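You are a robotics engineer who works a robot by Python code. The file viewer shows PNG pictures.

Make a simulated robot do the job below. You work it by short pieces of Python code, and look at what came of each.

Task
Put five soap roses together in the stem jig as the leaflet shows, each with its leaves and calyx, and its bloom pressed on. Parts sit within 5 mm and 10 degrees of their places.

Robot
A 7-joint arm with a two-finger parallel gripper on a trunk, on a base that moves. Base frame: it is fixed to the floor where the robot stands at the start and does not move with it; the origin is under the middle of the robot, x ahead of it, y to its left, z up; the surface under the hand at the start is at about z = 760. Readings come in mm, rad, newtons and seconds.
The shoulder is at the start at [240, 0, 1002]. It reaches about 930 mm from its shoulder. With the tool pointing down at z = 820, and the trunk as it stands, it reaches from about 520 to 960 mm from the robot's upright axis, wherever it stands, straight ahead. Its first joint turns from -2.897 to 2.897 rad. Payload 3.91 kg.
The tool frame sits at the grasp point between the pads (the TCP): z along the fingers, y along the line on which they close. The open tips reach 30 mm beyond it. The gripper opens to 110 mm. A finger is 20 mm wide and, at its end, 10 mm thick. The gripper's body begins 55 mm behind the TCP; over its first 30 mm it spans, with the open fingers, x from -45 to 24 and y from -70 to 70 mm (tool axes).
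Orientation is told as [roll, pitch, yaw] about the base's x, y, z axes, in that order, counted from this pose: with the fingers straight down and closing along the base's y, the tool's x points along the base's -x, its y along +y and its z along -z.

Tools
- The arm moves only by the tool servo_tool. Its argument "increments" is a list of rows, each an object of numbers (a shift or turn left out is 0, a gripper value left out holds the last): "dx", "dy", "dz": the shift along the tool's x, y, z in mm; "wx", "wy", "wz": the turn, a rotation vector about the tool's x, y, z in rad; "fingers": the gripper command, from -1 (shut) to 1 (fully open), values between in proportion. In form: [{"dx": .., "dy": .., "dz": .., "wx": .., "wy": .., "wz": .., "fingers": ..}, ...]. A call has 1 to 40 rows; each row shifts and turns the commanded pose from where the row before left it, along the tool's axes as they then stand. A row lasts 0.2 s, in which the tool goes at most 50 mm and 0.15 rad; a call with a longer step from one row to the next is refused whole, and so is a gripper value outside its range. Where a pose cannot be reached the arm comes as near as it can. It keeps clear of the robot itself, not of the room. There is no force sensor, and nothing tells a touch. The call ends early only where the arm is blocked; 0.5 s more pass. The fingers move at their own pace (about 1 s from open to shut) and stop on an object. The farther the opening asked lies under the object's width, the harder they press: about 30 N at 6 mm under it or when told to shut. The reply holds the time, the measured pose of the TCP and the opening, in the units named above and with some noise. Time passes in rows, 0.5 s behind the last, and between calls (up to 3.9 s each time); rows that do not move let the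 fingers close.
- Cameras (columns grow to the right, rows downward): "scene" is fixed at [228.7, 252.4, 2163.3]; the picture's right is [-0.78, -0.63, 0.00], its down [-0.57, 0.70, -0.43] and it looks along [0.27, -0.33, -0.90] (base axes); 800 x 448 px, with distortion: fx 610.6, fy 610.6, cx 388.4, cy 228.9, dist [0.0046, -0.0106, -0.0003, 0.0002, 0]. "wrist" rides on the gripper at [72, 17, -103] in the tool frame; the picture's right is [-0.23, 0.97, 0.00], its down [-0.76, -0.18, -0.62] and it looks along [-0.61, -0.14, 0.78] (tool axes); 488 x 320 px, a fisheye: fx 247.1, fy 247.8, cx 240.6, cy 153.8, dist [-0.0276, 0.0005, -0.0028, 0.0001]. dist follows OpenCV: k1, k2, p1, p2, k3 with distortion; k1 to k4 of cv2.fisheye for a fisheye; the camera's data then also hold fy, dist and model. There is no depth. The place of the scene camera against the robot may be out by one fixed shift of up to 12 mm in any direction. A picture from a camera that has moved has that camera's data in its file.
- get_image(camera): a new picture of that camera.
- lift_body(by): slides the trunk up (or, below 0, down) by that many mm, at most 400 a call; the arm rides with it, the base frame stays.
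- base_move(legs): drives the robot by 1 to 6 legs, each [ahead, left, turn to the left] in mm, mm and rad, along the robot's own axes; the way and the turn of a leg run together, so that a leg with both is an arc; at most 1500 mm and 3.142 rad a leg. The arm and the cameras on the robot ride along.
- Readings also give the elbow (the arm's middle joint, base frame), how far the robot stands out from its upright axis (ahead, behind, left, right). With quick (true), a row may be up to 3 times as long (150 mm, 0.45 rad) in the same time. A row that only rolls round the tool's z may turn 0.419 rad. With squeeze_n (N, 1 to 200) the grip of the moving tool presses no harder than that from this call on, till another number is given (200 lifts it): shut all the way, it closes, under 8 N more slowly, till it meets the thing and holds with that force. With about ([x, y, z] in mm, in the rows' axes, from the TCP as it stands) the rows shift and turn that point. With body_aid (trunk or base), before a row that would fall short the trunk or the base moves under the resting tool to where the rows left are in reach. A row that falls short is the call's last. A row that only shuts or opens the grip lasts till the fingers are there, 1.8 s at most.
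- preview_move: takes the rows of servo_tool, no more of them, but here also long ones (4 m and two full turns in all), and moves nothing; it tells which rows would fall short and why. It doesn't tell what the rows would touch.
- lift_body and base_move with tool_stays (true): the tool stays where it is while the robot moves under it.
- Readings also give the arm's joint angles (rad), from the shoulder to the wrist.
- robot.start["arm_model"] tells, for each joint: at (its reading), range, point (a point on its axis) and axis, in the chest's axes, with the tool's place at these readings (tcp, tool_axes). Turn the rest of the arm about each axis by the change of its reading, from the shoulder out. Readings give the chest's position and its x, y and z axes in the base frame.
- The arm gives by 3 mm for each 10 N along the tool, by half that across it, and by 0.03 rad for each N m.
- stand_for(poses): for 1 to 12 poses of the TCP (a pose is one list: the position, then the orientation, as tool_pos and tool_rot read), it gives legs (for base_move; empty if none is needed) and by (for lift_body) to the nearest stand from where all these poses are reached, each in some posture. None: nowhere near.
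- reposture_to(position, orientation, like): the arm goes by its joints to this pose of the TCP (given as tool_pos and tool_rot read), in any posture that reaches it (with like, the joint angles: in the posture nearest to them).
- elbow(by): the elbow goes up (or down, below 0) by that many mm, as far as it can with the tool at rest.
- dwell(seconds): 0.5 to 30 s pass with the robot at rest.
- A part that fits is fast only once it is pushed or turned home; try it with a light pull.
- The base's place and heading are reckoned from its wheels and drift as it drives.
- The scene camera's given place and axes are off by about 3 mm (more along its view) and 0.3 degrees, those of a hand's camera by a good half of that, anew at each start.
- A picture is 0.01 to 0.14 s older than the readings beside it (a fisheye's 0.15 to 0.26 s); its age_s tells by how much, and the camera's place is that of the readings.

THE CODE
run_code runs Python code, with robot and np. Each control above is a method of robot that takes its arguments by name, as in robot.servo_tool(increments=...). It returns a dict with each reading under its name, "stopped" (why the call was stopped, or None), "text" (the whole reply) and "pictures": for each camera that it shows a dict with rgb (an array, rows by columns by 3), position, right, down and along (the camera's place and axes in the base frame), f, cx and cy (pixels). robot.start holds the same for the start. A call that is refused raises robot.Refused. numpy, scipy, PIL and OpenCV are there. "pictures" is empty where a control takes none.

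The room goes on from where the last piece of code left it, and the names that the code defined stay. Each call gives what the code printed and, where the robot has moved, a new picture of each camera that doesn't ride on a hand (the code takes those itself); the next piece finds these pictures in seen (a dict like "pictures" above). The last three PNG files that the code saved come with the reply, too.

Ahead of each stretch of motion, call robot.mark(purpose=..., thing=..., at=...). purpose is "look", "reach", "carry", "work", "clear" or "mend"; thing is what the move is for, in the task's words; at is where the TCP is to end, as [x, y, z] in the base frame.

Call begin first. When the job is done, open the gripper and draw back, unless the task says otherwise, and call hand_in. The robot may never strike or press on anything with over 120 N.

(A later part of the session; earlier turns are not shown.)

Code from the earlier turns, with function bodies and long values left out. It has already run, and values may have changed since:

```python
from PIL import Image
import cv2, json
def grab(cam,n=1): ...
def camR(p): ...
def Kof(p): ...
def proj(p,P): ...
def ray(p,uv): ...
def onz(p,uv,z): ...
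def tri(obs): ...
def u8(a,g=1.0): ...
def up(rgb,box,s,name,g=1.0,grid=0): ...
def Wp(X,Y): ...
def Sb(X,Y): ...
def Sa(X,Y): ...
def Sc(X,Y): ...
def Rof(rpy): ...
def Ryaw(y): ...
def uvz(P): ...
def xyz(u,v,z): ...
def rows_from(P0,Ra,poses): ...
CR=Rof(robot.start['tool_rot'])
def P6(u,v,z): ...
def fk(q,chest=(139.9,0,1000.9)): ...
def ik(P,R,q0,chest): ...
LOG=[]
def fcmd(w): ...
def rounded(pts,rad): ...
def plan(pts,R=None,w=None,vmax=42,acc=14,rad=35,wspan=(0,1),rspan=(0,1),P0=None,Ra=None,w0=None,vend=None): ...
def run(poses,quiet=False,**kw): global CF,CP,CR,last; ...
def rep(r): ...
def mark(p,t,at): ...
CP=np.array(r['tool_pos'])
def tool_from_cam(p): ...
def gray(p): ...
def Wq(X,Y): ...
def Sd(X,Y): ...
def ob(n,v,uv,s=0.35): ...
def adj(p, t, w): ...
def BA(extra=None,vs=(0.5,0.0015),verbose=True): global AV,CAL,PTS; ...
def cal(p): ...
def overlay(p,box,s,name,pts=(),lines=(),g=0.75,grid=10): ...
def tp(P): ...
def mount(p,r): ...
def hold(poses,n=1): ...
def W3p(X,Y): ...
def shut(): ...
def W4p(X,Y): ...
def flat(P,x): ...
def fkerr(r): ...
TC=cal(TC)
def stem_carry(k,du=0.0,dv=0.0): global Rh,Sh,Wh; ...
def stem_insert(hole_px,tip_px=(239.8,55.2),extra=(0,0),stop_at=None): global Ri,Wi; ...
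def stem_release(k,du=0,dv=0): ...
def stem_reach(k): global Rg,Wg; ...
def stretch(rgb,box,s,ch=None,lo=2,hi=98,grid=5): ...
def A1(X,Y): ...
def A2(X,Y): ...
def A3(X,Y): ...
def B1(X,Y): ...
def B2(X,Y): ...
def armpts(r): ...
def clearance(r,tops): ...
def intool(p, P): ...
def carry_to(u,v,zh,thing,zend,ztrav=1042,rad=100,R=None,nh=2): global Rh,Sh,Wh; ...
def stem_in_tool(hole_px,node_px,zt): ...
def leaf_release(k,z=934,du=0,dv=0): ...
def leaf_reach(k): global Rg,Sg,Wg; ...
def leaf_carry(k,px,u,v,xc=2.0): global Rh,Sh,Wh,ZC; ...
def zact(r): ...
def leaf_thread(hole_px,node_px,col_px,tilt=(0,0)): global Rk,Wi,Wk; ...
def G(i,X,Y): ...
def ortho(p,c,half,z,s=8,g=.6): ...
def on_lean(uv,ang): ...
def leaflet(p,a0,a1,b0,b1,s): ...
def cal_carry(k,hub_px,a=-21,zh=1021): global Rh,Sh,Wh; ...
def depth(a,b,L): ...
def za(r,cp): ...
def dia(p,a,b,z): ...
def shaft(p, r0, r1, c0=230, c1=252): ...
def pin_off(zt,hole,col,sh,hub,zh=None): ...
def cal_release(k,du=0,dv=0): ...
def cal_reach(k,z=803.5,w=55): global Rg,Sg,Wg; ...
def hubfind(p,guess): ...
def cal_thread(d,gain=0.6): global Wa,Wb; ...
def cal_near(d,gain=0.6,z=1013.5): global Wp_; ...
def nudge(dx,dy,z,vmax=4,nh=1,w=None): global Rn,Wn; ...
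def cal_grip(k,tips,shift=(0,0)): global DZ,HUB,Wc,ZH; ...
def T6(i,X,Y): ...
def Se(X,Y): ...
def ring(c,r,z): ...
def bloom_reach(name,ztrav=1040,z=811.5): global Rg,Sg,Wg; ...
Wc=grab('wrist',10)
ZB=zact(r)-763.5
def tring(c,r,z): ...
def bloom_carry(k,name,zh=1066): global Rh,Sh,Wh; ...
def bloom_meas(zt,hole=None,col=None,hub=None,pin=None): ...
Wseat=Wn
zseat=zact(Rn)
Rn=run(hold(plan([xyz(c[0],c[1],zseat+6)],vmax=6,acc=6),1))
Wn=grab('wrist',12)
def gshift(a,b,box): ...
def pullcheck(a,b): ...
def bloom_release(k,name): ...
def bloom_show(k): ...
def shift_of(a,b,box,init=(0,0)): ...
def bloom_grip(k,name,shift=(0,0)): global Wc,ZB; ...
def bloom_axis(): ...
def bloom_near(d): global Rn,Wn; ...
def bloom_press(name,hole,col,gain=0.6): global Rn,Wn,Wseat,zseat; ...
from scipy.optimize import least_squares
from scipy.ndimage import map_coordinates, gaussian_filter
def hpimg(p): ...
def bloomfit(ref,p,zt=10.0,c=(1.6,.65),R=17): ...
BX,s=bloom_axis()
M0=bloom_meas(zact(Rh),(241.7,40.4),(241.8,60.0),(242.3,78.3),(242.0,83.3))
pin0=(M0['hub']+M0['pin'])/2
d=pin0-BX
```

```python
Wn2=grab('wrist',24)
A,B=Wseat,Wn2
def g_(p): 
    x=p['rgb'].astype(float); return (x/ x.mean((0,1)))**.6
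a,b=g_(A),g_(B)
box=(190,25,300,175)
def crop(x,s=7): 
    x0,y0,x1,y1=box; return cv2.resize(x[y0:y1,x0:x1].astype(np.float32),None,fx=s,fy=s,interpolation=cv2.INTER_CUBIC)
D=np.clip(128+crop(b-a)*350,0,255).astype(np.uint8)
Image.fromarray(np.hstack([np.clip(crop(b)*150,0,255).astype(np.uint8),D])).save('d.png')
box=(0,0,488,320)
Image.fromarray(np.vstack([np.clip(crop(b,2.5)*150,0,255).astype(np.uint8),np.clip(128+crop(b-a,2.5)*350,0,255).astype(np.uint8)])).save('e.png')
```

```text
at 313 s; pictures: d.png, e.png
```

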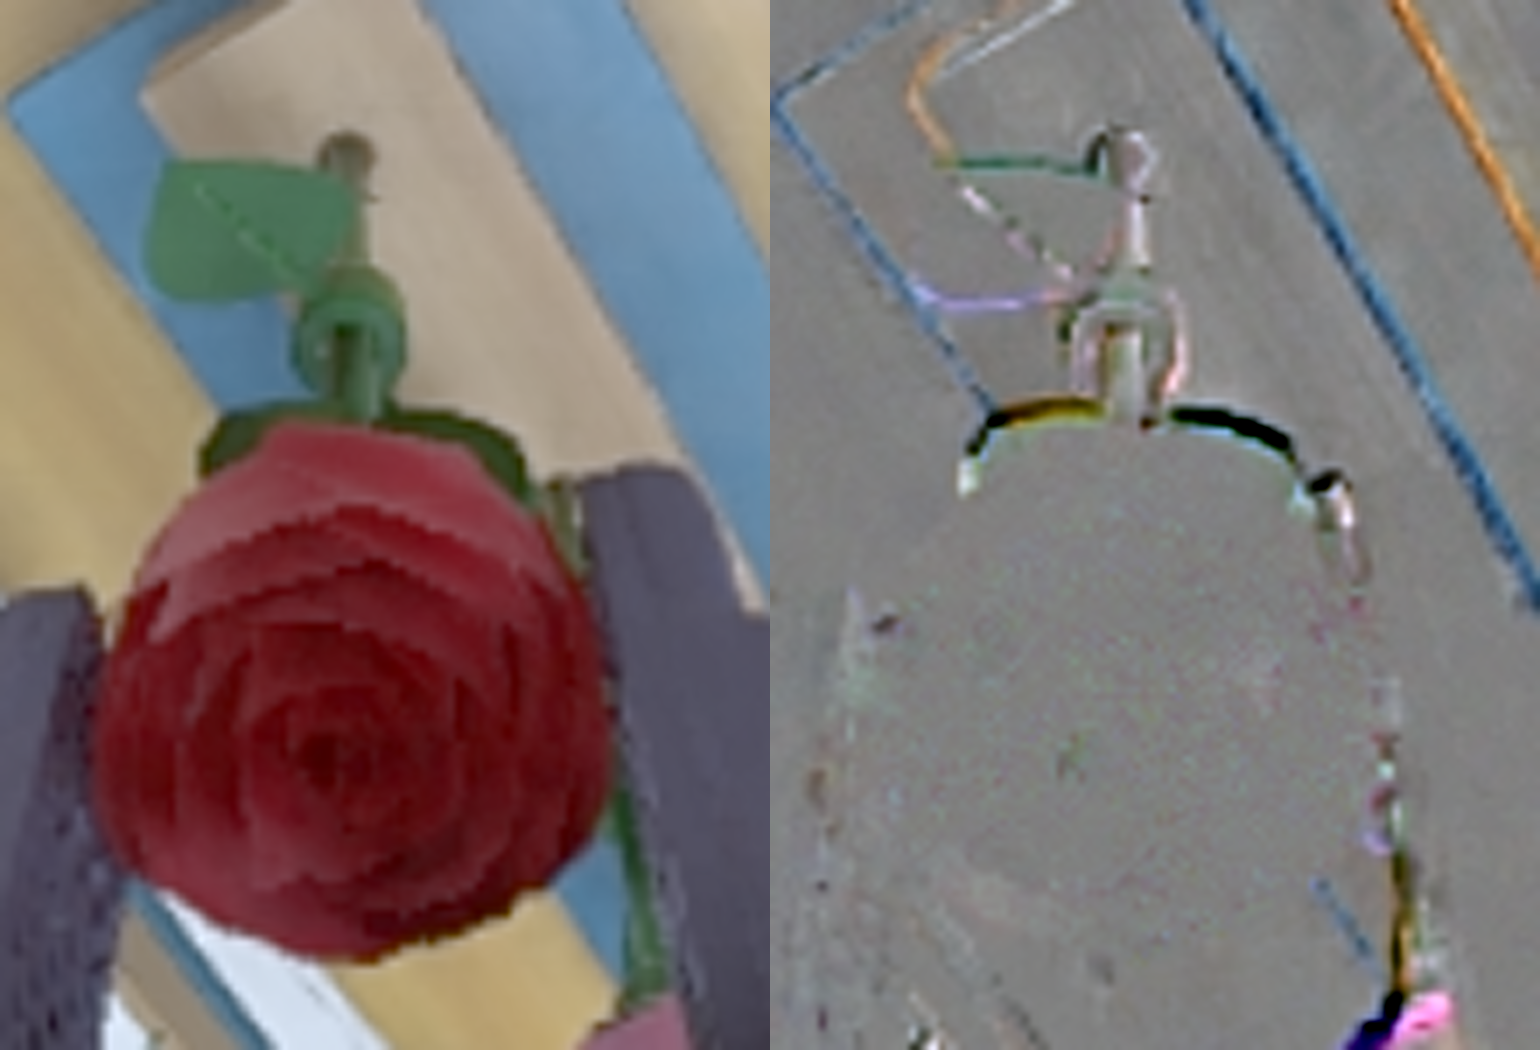

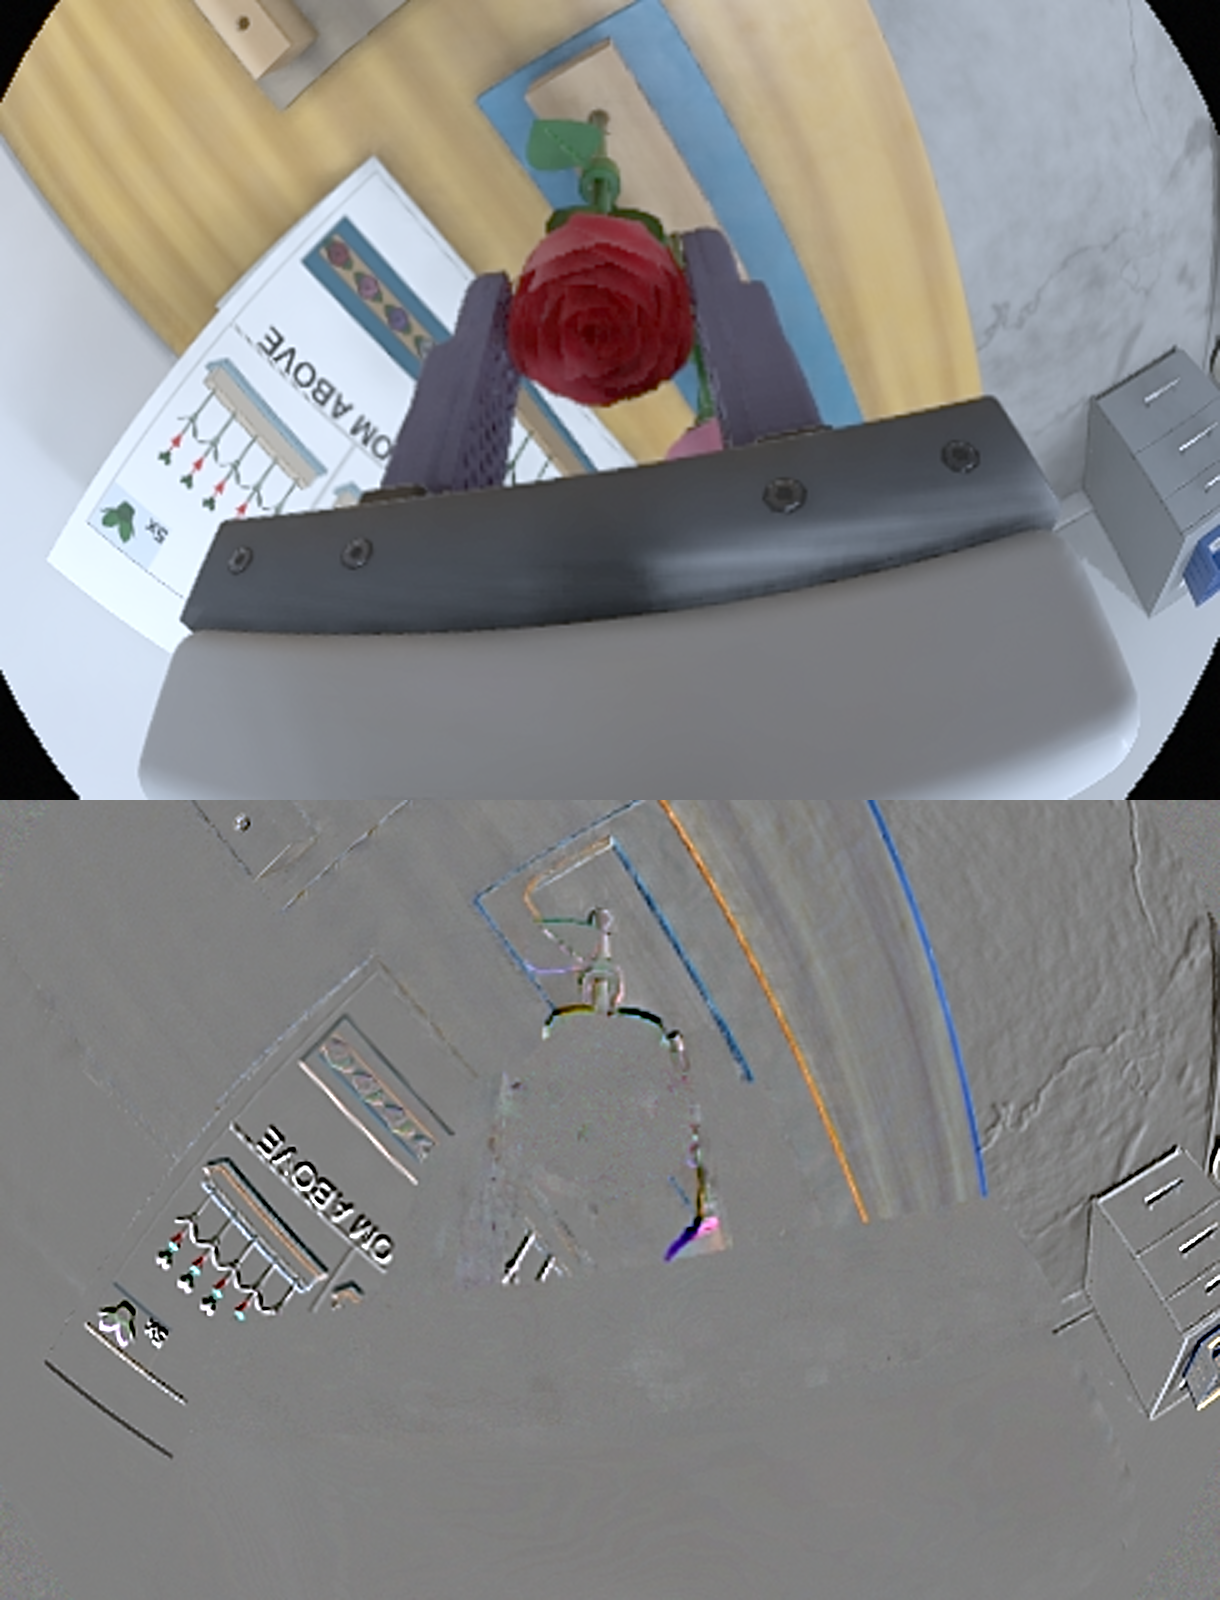

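```python
from scipy.spatial.transform import Rotation as Rot
def limg(p): return gaussian_filter(np.log(p['rgb'].astype(float)+8),(.8,.8,0))
def samp(I,uv): return np.stack([map_coordinates(I[...,c],uv[:,::-1].T,order=1,mode='nearest') for c in range(3)],1)
def polypts(poly,step=1):
    m=np.zeros((320,488),np.uint8); cv2.fillPoly(m,[np.int32(poly)],1); y,x=np.nonzero(m); return np.c_[x,y][::step].astype(float)
def back(uv,z): return np.array([onz(TC,q,z) for q in uv])
zt=zseat
regs=[(polypts([(345,60),(395,150),(388,158),(338,165),(300,90),(262,12),(275,0),(352,0)],2),zt-761),
      (polypts([(185,35),(258,0),(262,6),(243,14),(205,35),(205,48),(195,52)]),zt-763),
      (polypts([(243,14),(250,18),(284,84),(276,88),(240,24),(214,42),(210,36)]),zt-812),
      (polypts([(105,30),(160,0),(172,0),(115,48)]),zt-763),
      (polypts([(400,20),(440,20),(480,110),(470,135),(420,160),(402,150)],2),zt-0)]
Pts=np.vstack([back(uv,z) for uv,z in regs]); uvA=np.vstack([uv for uv,z in regs])
IA,IB=limg(Wseat),limg(Wn2); va=samp(IA,uvA)
def mv(P,x): return Rot.from_rotvec(x[3:6]).inv().apply(P-x[:3])
def res(x): return (samp(IB,proj(TC,mv(Pts,x)))-va-x[6:9]).ravel()
r=least_squares(res,[0,0,-7,0,0,0,0,0,0],x_scale=[1,1,1,.003,.003,.003,.01,.01,.01],diff_step=None,jac='3-point',loss='soft_l1',f_scale=.03)
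X=r.x; print('hand motion (tool axes)',X[:3].round(2),X[3:6].round(4))
for n_,px,z in (('hole',(239.8,46.5),812),('leaf',(214,64),925),('collar',(239.8,74),915.4),('sepal L',(220,87),966),('sepal R',(258,86),966)):
    P=onz(TC,px,zt-z); print(n_,P.round(1),'if left behind',(proj(TC,mv(P[None],X))[0]-px).round(2))
pullcheck(Wseat,Wn2); print('sepal R',gshift(Wseat,Wn2,(250,78,266,86)))
```

```text
hand motion (tool axes) [ 0.03  0.35 -4.11] [-0.006   0.0014  0.0004]
hole [  3.4   0.7 200.8] if left behind [-1.17 -0.23]
leaf [ 20.3 -16.3  87.8] if left behind [-0.54 -1.01]
collar [ 3.4  0.9 97.4] if left behind [-1.02 -1.16]
sepal L [15.3 -9.5 46.8] if left behind [-0.46 -1.97]
sepal R [10.3 15.  46.8] if left behind [-1.33 -2.07]
leaf (array([ 0.37, -0.96]), 0.99) collar (array([-0.89, -0.94]), 0.98) sepal (array([ 0.29, -1.85]), 0.99) jig hole (array([-0.87,  0.04]), 0.99)
sepal R (array([ 1.04, -0.77]), 0.82)
at 313 s; pictures: none, as the robot has not moved
```

```python
print('cam pos',Wh['position'],Wseat['position'],Wn['position'],Wn2['position'])
def handmotion(A,B,zA,init):
    Pw=[]
    # same background points as before, moved into A's frame
    global Pts
    return None
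def fitpose(P,va,B,x0):
    I=limg(B)
    def res(x): 
        q=proj(TC,mv(P,x)); return (samp(I,q)-va-x[6:9]).ravel()
    for s_ in (4,2,0):
        I=gaussian_filter(limg(B),(s_,s_,0)) if s_ else limg(B)
        IA_=gaussian_filter(limg(Wseat),(s_,s_,0)) if s_ else limg(Wseat); va=samp(IA_,uvA)
        r=least_squares(res,x0,x_scale=[1,1,1,.003,.003,.003,.01,.01,.01],jac='3-point',loss='soft_l1',f_scale=.03); x0=r.x
    return r.x[:6].round(4),round(r.cost,2)
print('hover',fitpose(Pts,va,Wh,[0,0,-50,0,0,0,0,0,0]))
print('lifted',fitpose(Pts,va,Wn2,[0,0,-7,0,0,0,0,0,0]))
print(Rn['text'])
```

```text
cam pos [ 559.  -179.1 1166.3] [ 559.4 -177.5 1118.5] [ 557.8 -176.8 1123.4] [ 557.8 -176.8 1123.4]
hover (array([ 6.39900e-01, -3.31050e+00, -5.06012e+01, -8.50000e-03,
        4.90000e-03,  1.90000e-03]), np.float64(12.55))
lifted (array([ 3.0300e-02,  3.5020e-01, -4.1053e+00, -6.0000e-03,  1.4000e-03,
        4.0000e-04]), np.float64(2.66))
time_s: 312.8
tool_pos: [621.3, -139.9, 1020.2]
tool_rot: [-0.001, 0.002, 0.752]
grip_width: 42.0
joint angles: [-0.716, 1.696, 1.382, 2.105, 1.365, 1.667, 0.977]
elbow: [530.0, 206.5, 1185.1]
joints allow a turn about the tool's z of: [1.92, -4.014]
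trunk travel left (down, up): [-647.0, 36.0]
robot x, y, heading: [-0.1, 0.5, 0.0]
stands out: [678.0, 340.0, 340.0, 340.0]
chest position: [139.9, -0.4, 1131.6]
chest axes: [[1.0, 0.0, 0.0002], [0.0, 1.0, -0.0001], [-0.0002, 0.0001, 1.0]]
at 313 s; pictures: none, as the robot has not moved
```

```python
for i in range(3):
    q=robot.get_image(camera='wrist'); print({k:v for k,v in q.items() if k not in('pictures','text')}, q['pictures']['wrist']['position'], q['pictures']['wrist'].get('age_s'))
print(q['text'])
for P,R_,r in LOG[-42:]:
    print(r['time_s'],uvz(P).round(1),'err',(uvz(r['tool_pos'])-uvz(P)).round(1),'w',r['grip_width'],r['stopped'], len(r['text']))
print(LOG[-2][2]['text'])
```

```text
{'stopped': None, 'taken': ''} [ 557.8 -176.8 1123.4] 0.229
{'stopped': None, 'taken': ''} [ 557.8 -176.8 1123.4] 0.229
{'stopped': None, 'taken': ''} [ 557.8 -176.8 1123.4] 0.229
taken
230.7 [ 613.7  497.9 1066. ] err [-1.5  0.8 -0.2] w 42.3 None 474
232.2 [ 614.3  497.7 1029.8] err [-1.7  0.5 -0. ] w 42.3 None 474
233.4 [ 613.6  497.9 1021.8] err [-1.2 -0.5 -0.2] w 42.3 None 474
234.9 [ 613.6  497.9 1010.3] err [-0.   1.1  3.4] w 42.3 None 485
235.6 [ 613.6  497.9 1004.8] err [-0.2  0.8  8.7] w 42.3 None 488
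236.8 [ 613.6  497.9 1019.2] err [-1.7  0.8 -0.5] w 42.3 None 488
237.6 [ 613.6  497.9 1010.7] err [-0.5 -0.1  3.9] w 42.3 None 487
238.4 [ 613.6  497.9 1012.4] err [-1.6  0.5  0.6] w 60.6 None 480
244.8 [ 516.  -325.3  811.5] err [ 0.9 -0.7  0.2] w 60.6 None 475
246.9 [ 514.9 -324.9  811.5] err [-0.5  0.3 -0.4] w 42.4 None 473
253.2 [ 614.1  418.9 1066. ] err [-0.5 -1.4  0. ] w 42.3 None 471
254.7 [ 613.4  418.9 1027.1] err [-0.1 -1.7  0.1] w 42.3 None 473
255.9 [ 613.4  418.7 1016.1] err [-0.4  0.1 -1.3] w 42.3 None 486
257.2 [ 613.4  418.7 1004.6] err [ 0.1 -1.3  9.7] w 42.3 None 487
258.2 [ 613.4  418.7 1020.8] err [-1.3  0.5 -1.6] w 42.3 None 484
259.1 [ 613.4  418.7 1010.8] err [-0.9 -0.6  3.9] w 42.3 None 486
259.9 [ 613.4  418.7 1012.6] err [-1.6 -1.8 -1.6] w 60.3 None 479
264.3 [511.3  12.5 811.5] err [0.4 0.4 1.3] w 60.3 None 469
266.4 [511.2   9.8 811.5] err [-0.5  0.   0.8] w 42.1 None 471
270.9 [ 613.4  338.6 1066. ] err [-0.7 -1.9  1.9] w 42.1 None 471
272.4 [ 614.1  339.  1027. ] err [-0.8 -1.2 -0.4] w 42.1 None 470
273.5 [ 614.   338.7 1016. ] err [0.2 0.3 0.2] w 42.1 None 478
274.8 [ 614.   338.7 1004.5] err [-1.7 -0.8  9.9] w 42.1 None 482
276.0 [ 614.   338.7 1021.4] err [-0.4 -0.3  1.1] w 41.8 None 471
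276.7 [ 614.   338.7 1011.4] err [-1.4  0.6  3.2] w 41.8 None 475
277.4 [ 614.   338.7 1013.2] err [-0.2  0.4  0.4] w 59.9 None 475
282.6 [ 513.5 -156.6  811.5] err [-0.3  0.7  0. ] w 59.9 None 475
284.9 [ 512.6 -158.3  811.5] err [-1.7 -0.8 -0.9] w 42.2 None 468
289.8 [ 613.3  258.5 1066. ] err [-2.4  1.9  1. ] w 42.2 None 468
291.5 [ 612.6  256.5 1026.8] err [-1.6  0.6 -2.1] w 42.2 None 477
292.6 [ 612.3  256.1 1015.8] err [-1.3  0.9 -0.5] w 42.2 None 471
293.7 [ 612.3  256.1 1004.4] err [-0.4 -0.6  8.7] w 42.2 None 487
294.7 [ 612.3  256.1 1020.4] err [ 0.6  1.3 -0.7] w 42.2 None 477
295.5 [ 612.3  256.1 1010.4] err [0.5 0.6 3.1] w 42.2 None 490
296.3 [ 612.3  256.1 1012.1] err [-1.1  0.6 -0.8] w 60.3 None 474
301.1 [ 514.8 -241.1  811.5] err [1.6 0.9 0.3] w 60.3 None 479
303.2 [ 513.9 -240.8  811.5] err [ 1.5  0.1 -0.8] w 42.0 None 472
308.1 [ 615.1  176.6 1066. ] err [-1.3  0.4 -1.2] w 42.0 None 473
309.6 [ 614.4  179.2 1026.1] err [-0.7  1.5 -1.8] w 42.0 None 480
310.7 [ 614.1  178.7 1015.1] err [-1.   1.6  0.3] w 42.0 None 476
311.9 [ 614.1  178.7 1003.6] err [0.8 0.  9.1] w 42.0 None 489
312.8 [ 614.1  178.7 1020.3] err [-2.7 -0.4 -0.1] w 42.0 None 490
time_s: 311.9
tool_pos: [624.6, -141.2, 1012.7]
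tool_rot: [-0.004, 0.003, 0.752]
grip_width: 42.0
joint angles: [-0.714, 1.684, 1.398, 2.101, 1.386, 1.656, 0.983]
elbow: [532.0, 209.0, 1180.0]
joints allow a turn about the tool's z of: [1.92, -4.014]
trunk travel left (down, up): [-647.0, 36.0]
robot x, y, heading: [-0.1, 0.5, 0.0]
stands out: [680.0, 340.0, 340.0, 340.0]
chest position: [138.9, 0.8, 1132.1]
chest axes: [[1.0, 0.0, 0.0018], [0.0, 1.0, -0.0004], [-0.0018, 0.0004, 1.0]]
at 313 s; pictures: none, as the robot has not moved
```

```python
mark('work','red bloom',CP)
Rn=robot.dwell(seconds=0.5); print(Rn['time_s'],uvz(Rn['tool_pos']).round(1))
Wn3=grab('wrist',16); print(Wn3['position'])
print('hand',fitpose(Pts,va,Wn3,[0,0,-7,0,0,0,0,0,0])); pullcheck(Wseat,Wn3)
Image.fromarray(np.hstack([up(p['rgb'],(205,35,275,105),8,None,g=0.6,grid=5) for p in (Wseat,Wn2,Wn3)])).save('w.png')
```

```text
313.4 [ 611.6  178.1 1020. ]
[ 558.  -176.8 1123.4]
hand (array([ 7.2720e-01,  3.4860e-01, -5.9138e+00, -6.7000e-03,  1.6000e-03,
        7.0000e-04]), np.float64(3.26))
leaf (array([ 0.46, -1.27]), 0.99) collar (array([-1.16, -1.28]), 0.97) sepal (array([ 0.02, -2.76]), 0.99) jig hole (array([-1.26,  0.56]), 0.99)
at 313 s; pictures: scene, w.png
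```

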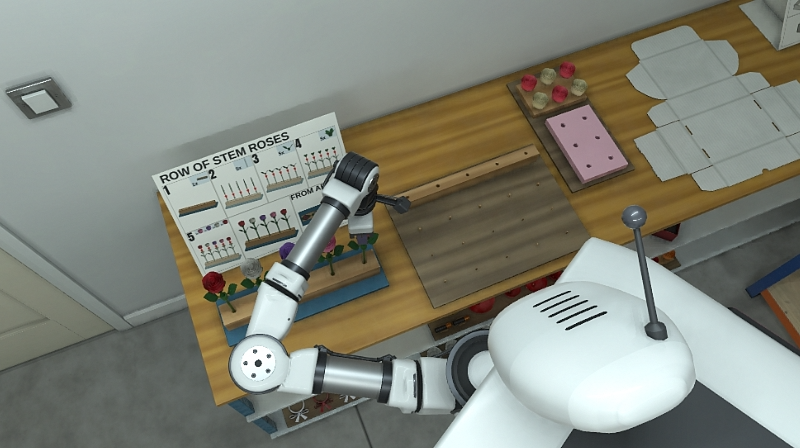

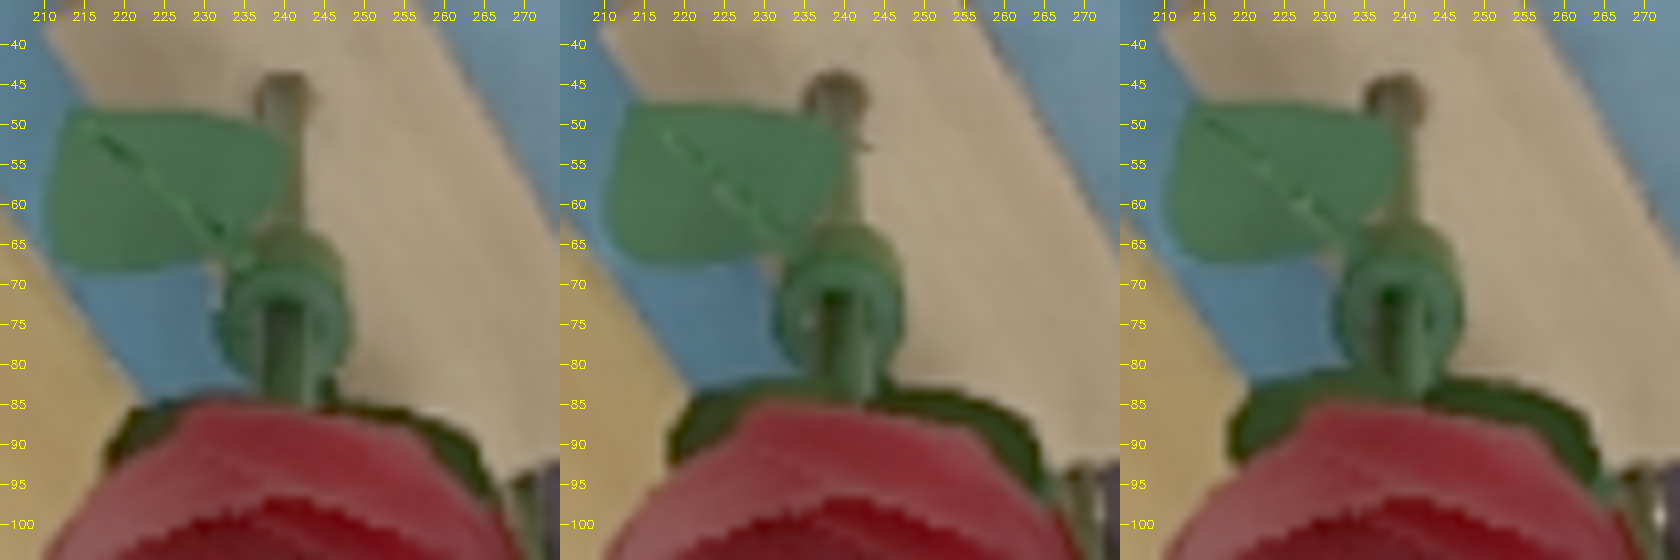

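```python
c=uvz(CP); mark('work','red bloom',xyz(c[0],c[1],1012))
Wseat_old=Wseat
Rn=run(hold(plan([xyz(c[0],c[1],999.5)],vmax=6,acc=6,vend=3),2)); zseat=zact(Rn); print('seat',round(zseat-ZB,1),fkerr(Rn))
Wseat2=grab('wrist',16)
print('hand',fitpose(Pts,va,Wseat2,[0,0,0,0,0,0,0,0,0])); pullcheck(Wseat_old,Wseat2); print(bloomfit(Wc,Wseat2))
Image.fromarray(np.hstack([up(p['rgb'],(205,35,275,105),10,None,g=0.6,grid=5) for p in (Wseat_old,Wseat2)])).save('w.png')
```

```text
t 314.9 cmd [614.1 178.7 999.5] err [-1.7 -0.9 14.8] rerr [-0.004 -0.008  0.001] w 42.0 elbow [ 366.  440. 1177.] chest z 1132.4 q [-0.72  1.68  1.4   2.11  1.39  1.65  0.98] 
seat 966.4 [-2.1 -1.8 13.1]
hand (array([ 1.7852e+00,  1.7000e-01,  4.2280e-01,  3.4000e-03, -9.0000e-04,
        1.0000e-04]), np.float64(2.58))
leaf (array([ 0.09, -0.13]), 1.0) collar (array([0.04, 0.13]), 0.99) sepal (array([-0.33, -0.49]), 1.0) jig hole (array([1.14, 1.48]), 0.99)
(array([-0.03, -0.05,  0.04, -0.  ]), np.float64(0.86))
at 315 s; pictures: scene, w.png
```

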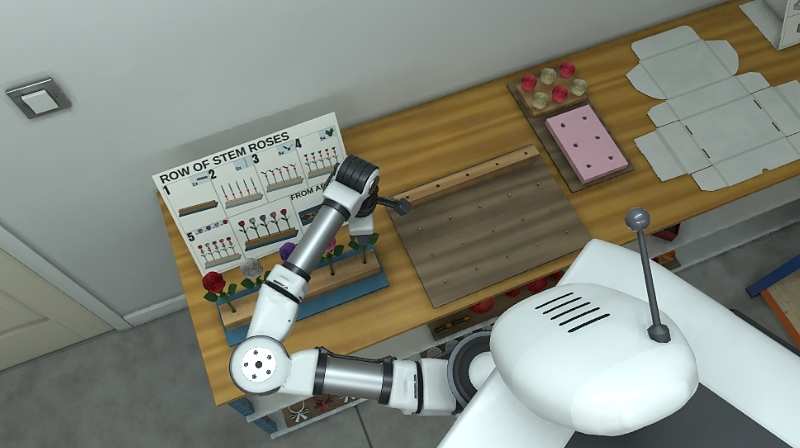

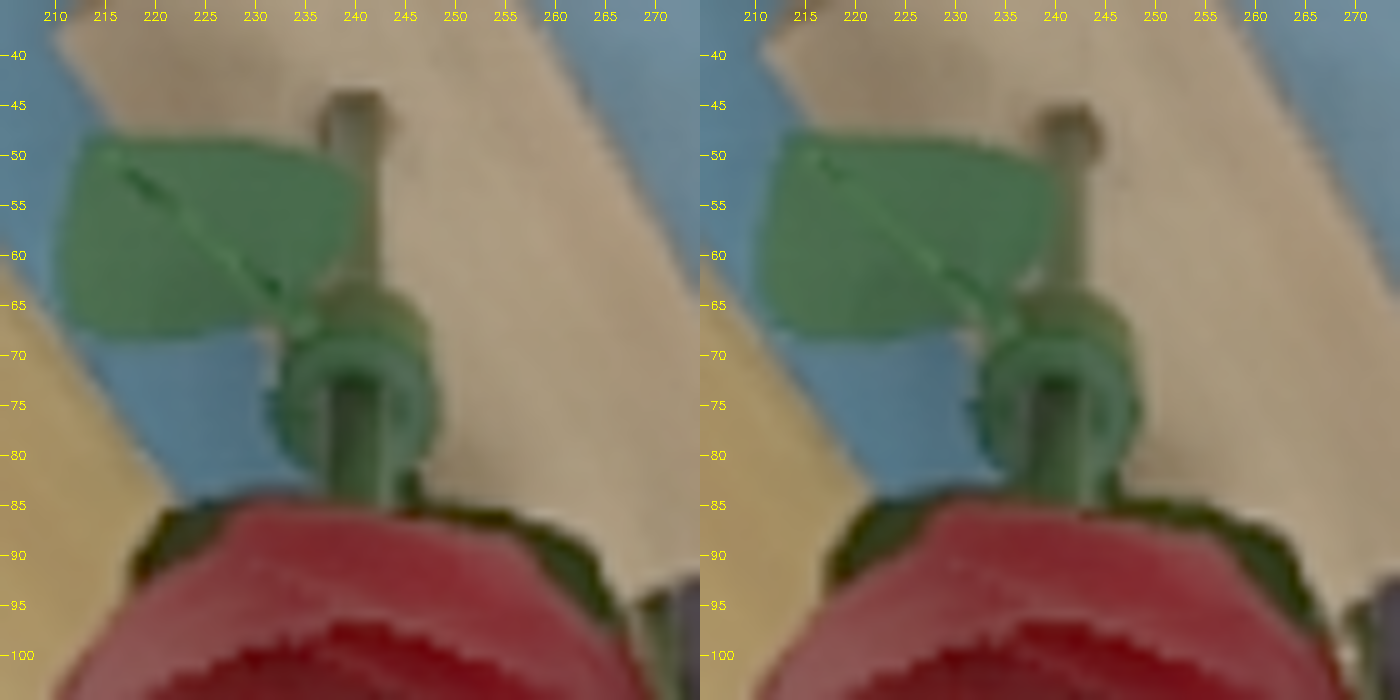

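```python
Wseat=Wseat2
c=uvz(CP); Rn=run(hold(plan([xyz(c[0],c[1],zseat+8.5)],vmax=8,acc=8),2)); Wn=grab('wrist',16); print('lifted',round(zact(Rn)-zseat,1)); pullcheck(Wseat,Wn)
print('hand',fitpose(Pts,va,Wn,[0,0,-7,0,0,0,0,0,0]))
Image.fromarray(np.hstack([up(p['rgb'],(205,35,275,105),10,None,g=0.6,grid=5) for p in (Wseat,Wn)])).save('w.png')
```

```text
t 316.2 cmd [ 614.1  178.7 1022. ] err [-0.4  1.2 -1. ] rerr [-0.     0.003  0.003] w 42.0 elbow [ 362.  439. 1184.] chest z 1131.4 q [-0.72  1.7   1.38  2.1   1.36  1.67  0.98] 
lifted 7.7
leaf (array([ 0.85, -2.31]), 0.99) collar (array([-0.82, -2.59]), 0.96) sepal (array([ 0.68, -3.68]), 0.99) jig hole (array([-1.97, -2.71]), 0.99)
hand (array([-2.5286e+00, -5.1990e-01, -8.2297e+00, -1.0400e-02,  2.1000e-03,
        7.0000e-04]), np.float64(6.0))
at 316 s; pictures: scene, w.png
```

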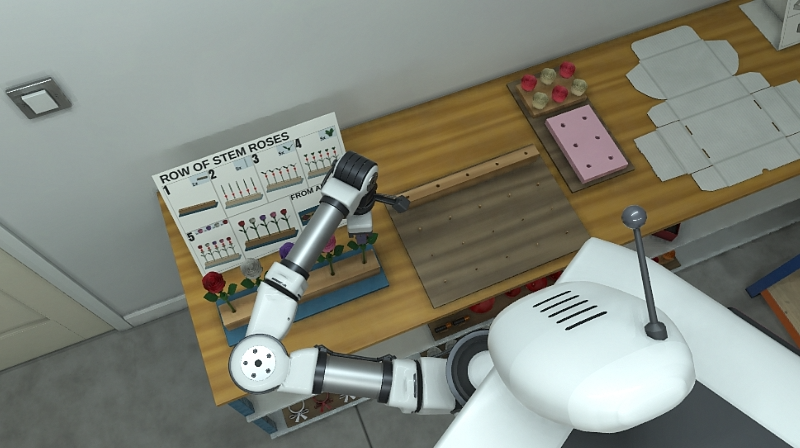

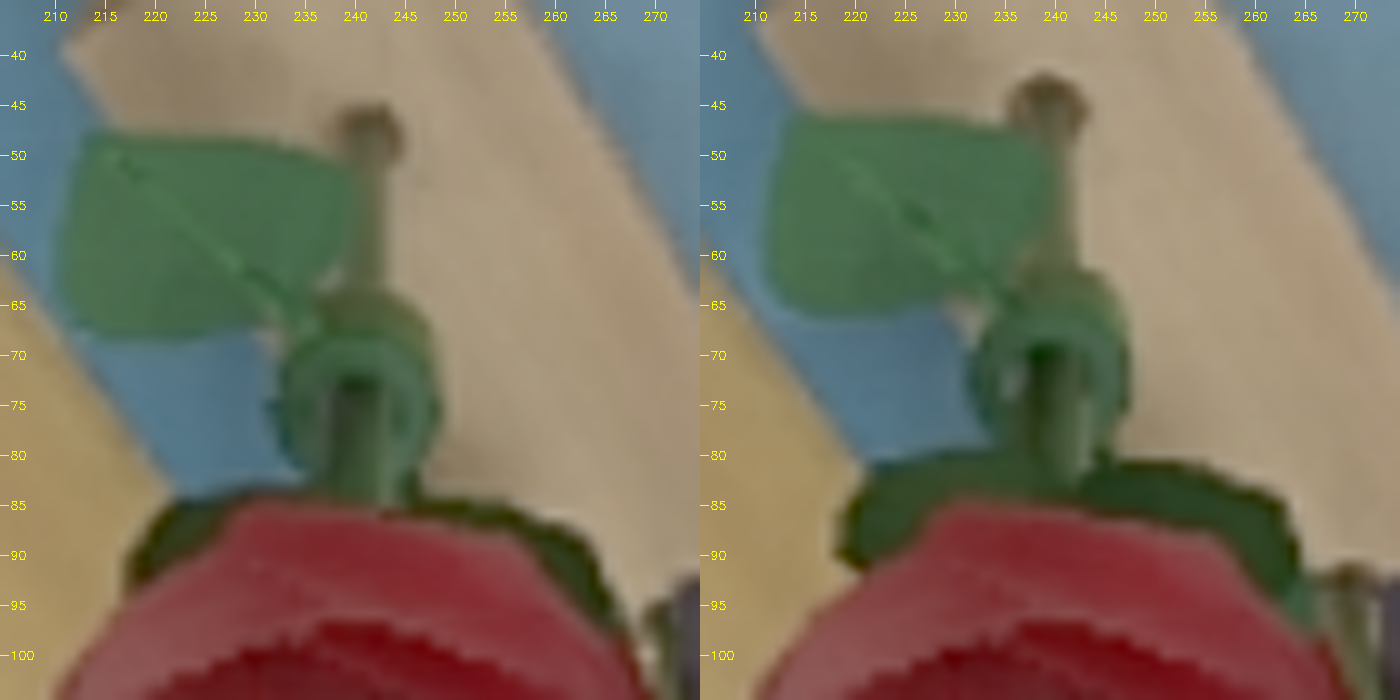

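```python
c=uvz(CP); mark('mend','red bloom',xyz(c[0],c[1],983.5+ZB))
Wlift2=Wn
Rn=run(hold(plan([xyz(c[0],c[1],983.5+ZB)],vmax=5,acc=5),3)); Wn=grab('wrist',16); print('bottom',round(zact(Rn)-ZB,1),fkerr(Rn)); pullcheck(Wlift2,Wn)
print('hand',fitpose(Pts,va,Wn,[-2,0,-17,-.01,0,0,0,0,0]))
Image.fromarray(np.hstack([up(p['rgb'],(205,25,275,100),12,None,g=0.6,grid=5) for p in (Wh,Wn)])).save('w.png')
```

```text
t 317.5 cmd [ 614.1  178.7 1030.6] err [-1.   1.3 -0.9] rerr [-0.     0.003  0.003] w 42.0 elbow [ 367.  436. 1188.] chest z 1131.5 q [-0.72  1.71  1.37  2.09  1.35  1.68  0.98] 
bottom 982.1 [-0.8  2.2 -1.9]
leaf (array([ 0.85, -2.92]), 0.99) collar (array([ 0.34, -2.96]), 0.93) sepal (array([ 0.77, -3.86]), 0.99) jig hole (array([ 0.05, -0.98]), 0.99)
hand (array([-2.71970e+00, -7.81400e-01, -1.66009e+01, -1.06000e-02,
        3.20000e-03,  9.00000e-04]), np.float64(7.78))
at 318 s; pictures: scene, w.png
```

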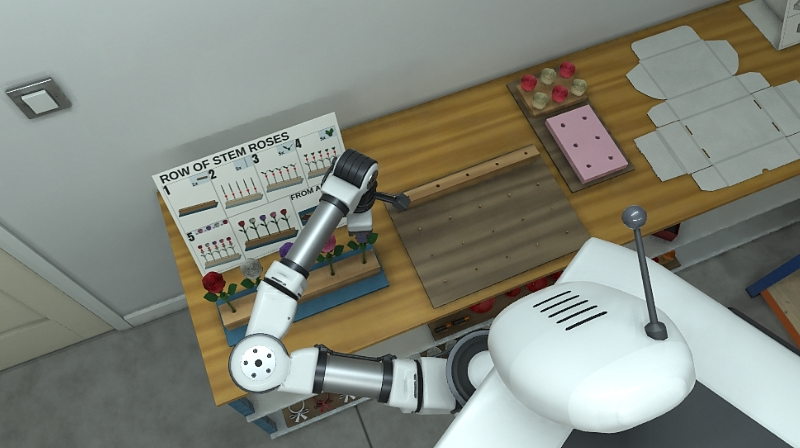

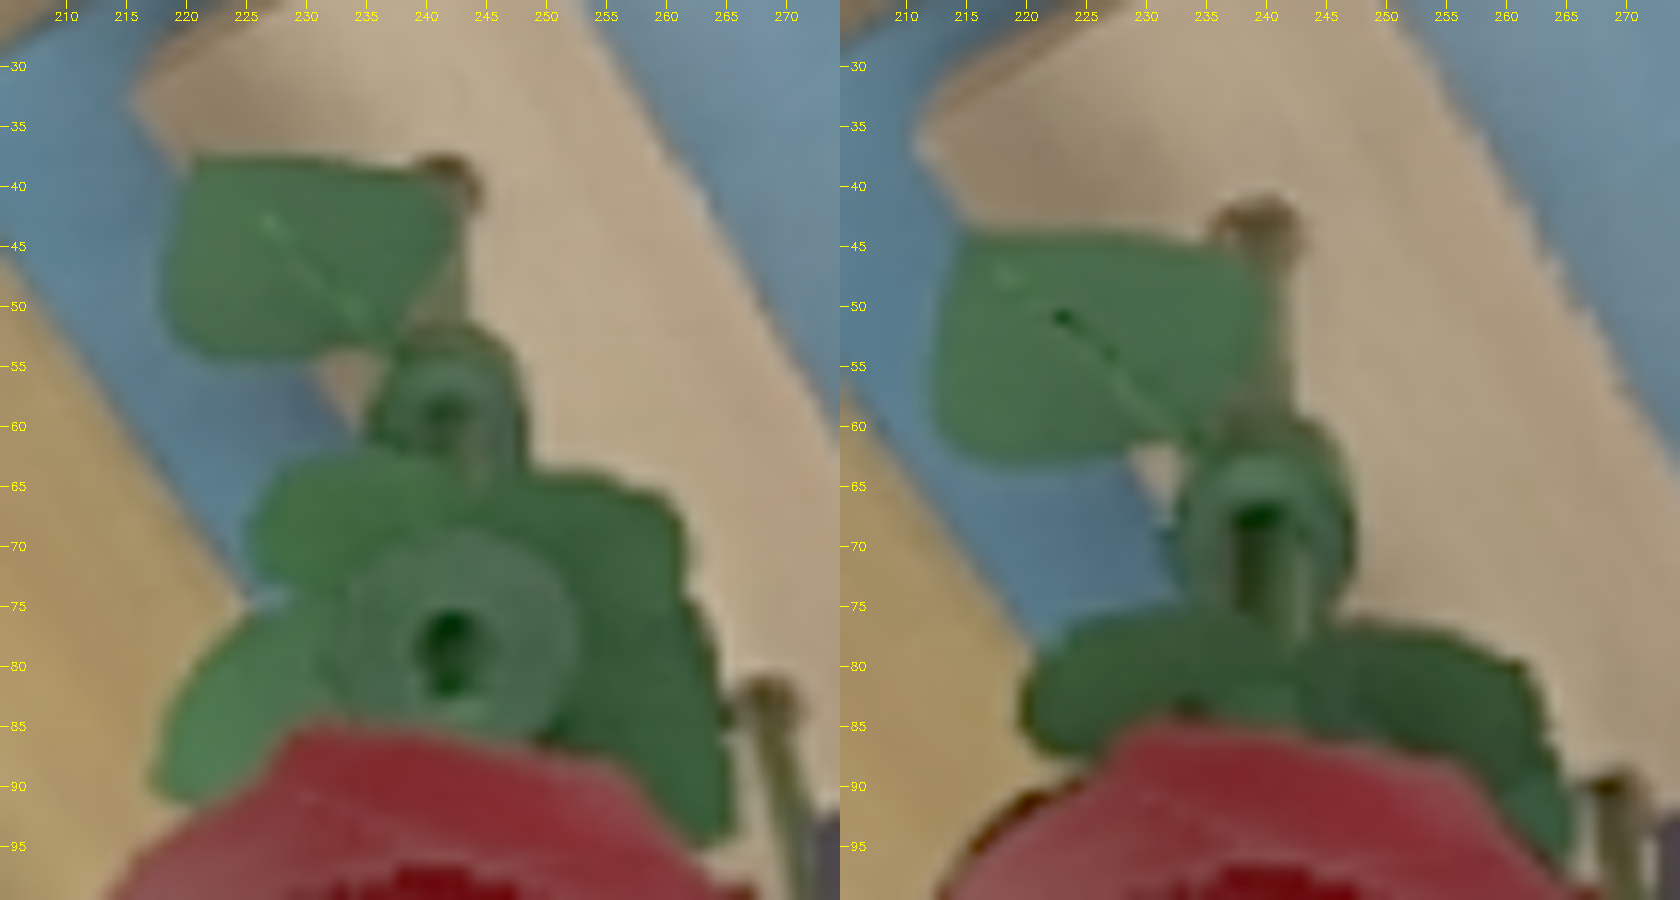

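```python
M1=bloom_meas(zact(Rn),(239.3,43.9),(239.7,69.2)); d=pin0+.7*(M1['col']-M0['col'])+.3*(M1['hole']-M0['hole'])-BX; print('d',d.round(2))
Woff=Wn
c=uvz(CP); mark('work','red bloom',xyz(c[0],c[1],1013.3))
Rn=run(hold(plan([xyz(c[0],c[1],1009.3)],vmax=3.5,acc=3.5,vend=2),3)); zseat=zact(Rn); print('seat',round(zseat-ZB,1),fkerr(Rn))
Wseat3=grab('wrist',16)
def fitpose0(B,x0):
    for s_ in (3,0):
        I=gaussian_filter(limg(B),(s_,s_,0)) if s_ else limg(B)
        IA_=gaussian_filter(limg(Wseat_old),(s_,s_,0)) if s_ else limg(Wseat_old); va=samp(IA_,uvA)
        res=lambda x:(samp(I,proj(TC,mv(Pts,x)))-va-x[6:9]).ravel()
        r=least_squares(res,x0,x_scale=[1,1,1,.003,.003,.003,.01,.01,.01],jac='3-point',loss='soft_l1',f_scale=.03); x0=r.x
    return r.x[:3].round(2),r.x[3:6].round(4)
print('hand',fitpose0(Wseat3,[0]*9)); pullcheck(Wseat_old,Wseat3)
Image.fromarray(np.hstack([up(p['rgb'],(205,35,275,105),10,None,g=0.6,grid=5) for p in (Wseat_old,Wseat3)])).save('w.png')
```

```text
{'hole': [3.2, -0.1], 'col': [2.3, 0.5]}
d [-0.55 -0.58]
t 319.8 cmd [ 614.1  178.7 1009.3] err [-0.7 -0.1  4.2] rerr [-0.003 -0.001  0.001] w 42.0 elbow [ 367.  438. 1182.] chest z 1131.3 q [-0.71  1.69  1.4   2.1   1.38  1.66  0.98] 
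seat 966.2 [-1.2 -1.3  3.8]
hand (array([ 0.93, -0.78, -0.07]), array([-0.0029,  0.0006,  0.0003]))
leaf (array([0.21, 0.08]), 1.0) collar (array([-0.01,  0.23]), 0.99) sepal (array([-0.11, -0.17]), 1.0) jig hole (array([0.65, 1.19]), 0.99)
at 320 s; pictures: scene, w.png
```

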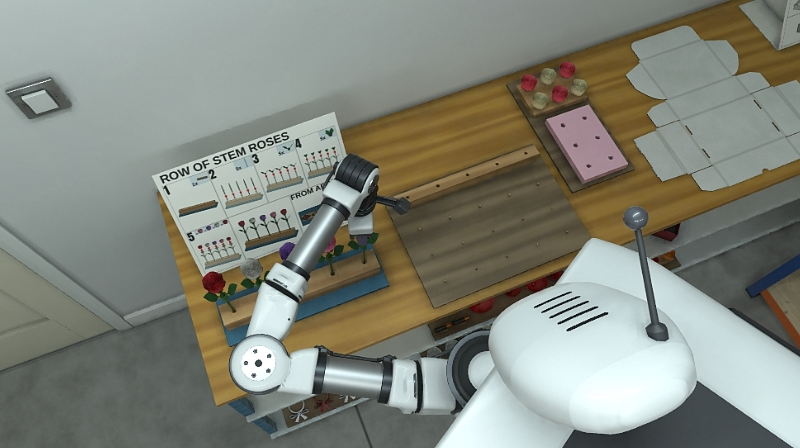

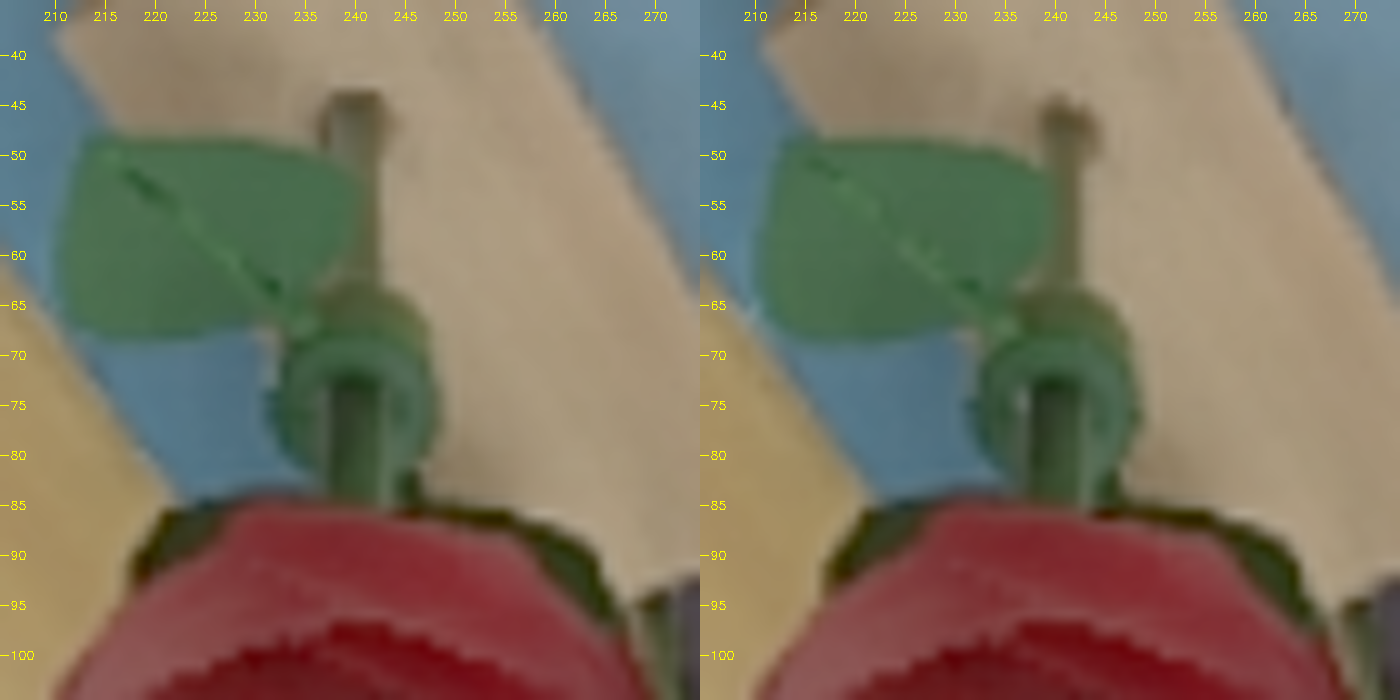

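```python
Wseat=Wseat3
c=uvz(CP); Rn=run(hold(plan([xyz(c[0],c[1],1019.0)],vmax=3,acc=3),3)); Wn=grab('wrist',16); print('lifted',round(zact(Rn)-zseat,1)); pullcheck(Wseat,Wn)
print('hand',fitpose0(Wn,[0,0,-5,0,0,0,0,0,0]))
Image.fromarray(np.hstack([up(p['rgb'],(205,35,275,105),10,None,g=0.6,grid=5) for p in (Wseat,Wn)])).save('w.png')
```

```text
t 321.3 cmd [ 614.1  178.7 1019. ] err [-0.8  1.  -1.4] rerr [-0.001  0.003  0.002] w 42.0 elbow [ 363.  440. 1185.] chest z 1131.2 q [-0.72  1.7   1.39  2.1   1.37  1.66  0.98] 
lifted 4.1
leaf (array([-0.37, -1.14]), 1.0) collar (array([-1.3 , -1.44]), 0.98) sepal (array([-0.62, -1.74]), 1.0) jig hole (array([-1.53, -1.93]), 0.99)
hand (array([-0.95, -0.33, -3.81]), array([-0.0067,  0.002 ,  0.0007]))
at 321 s; pictures: scene, w.png
```

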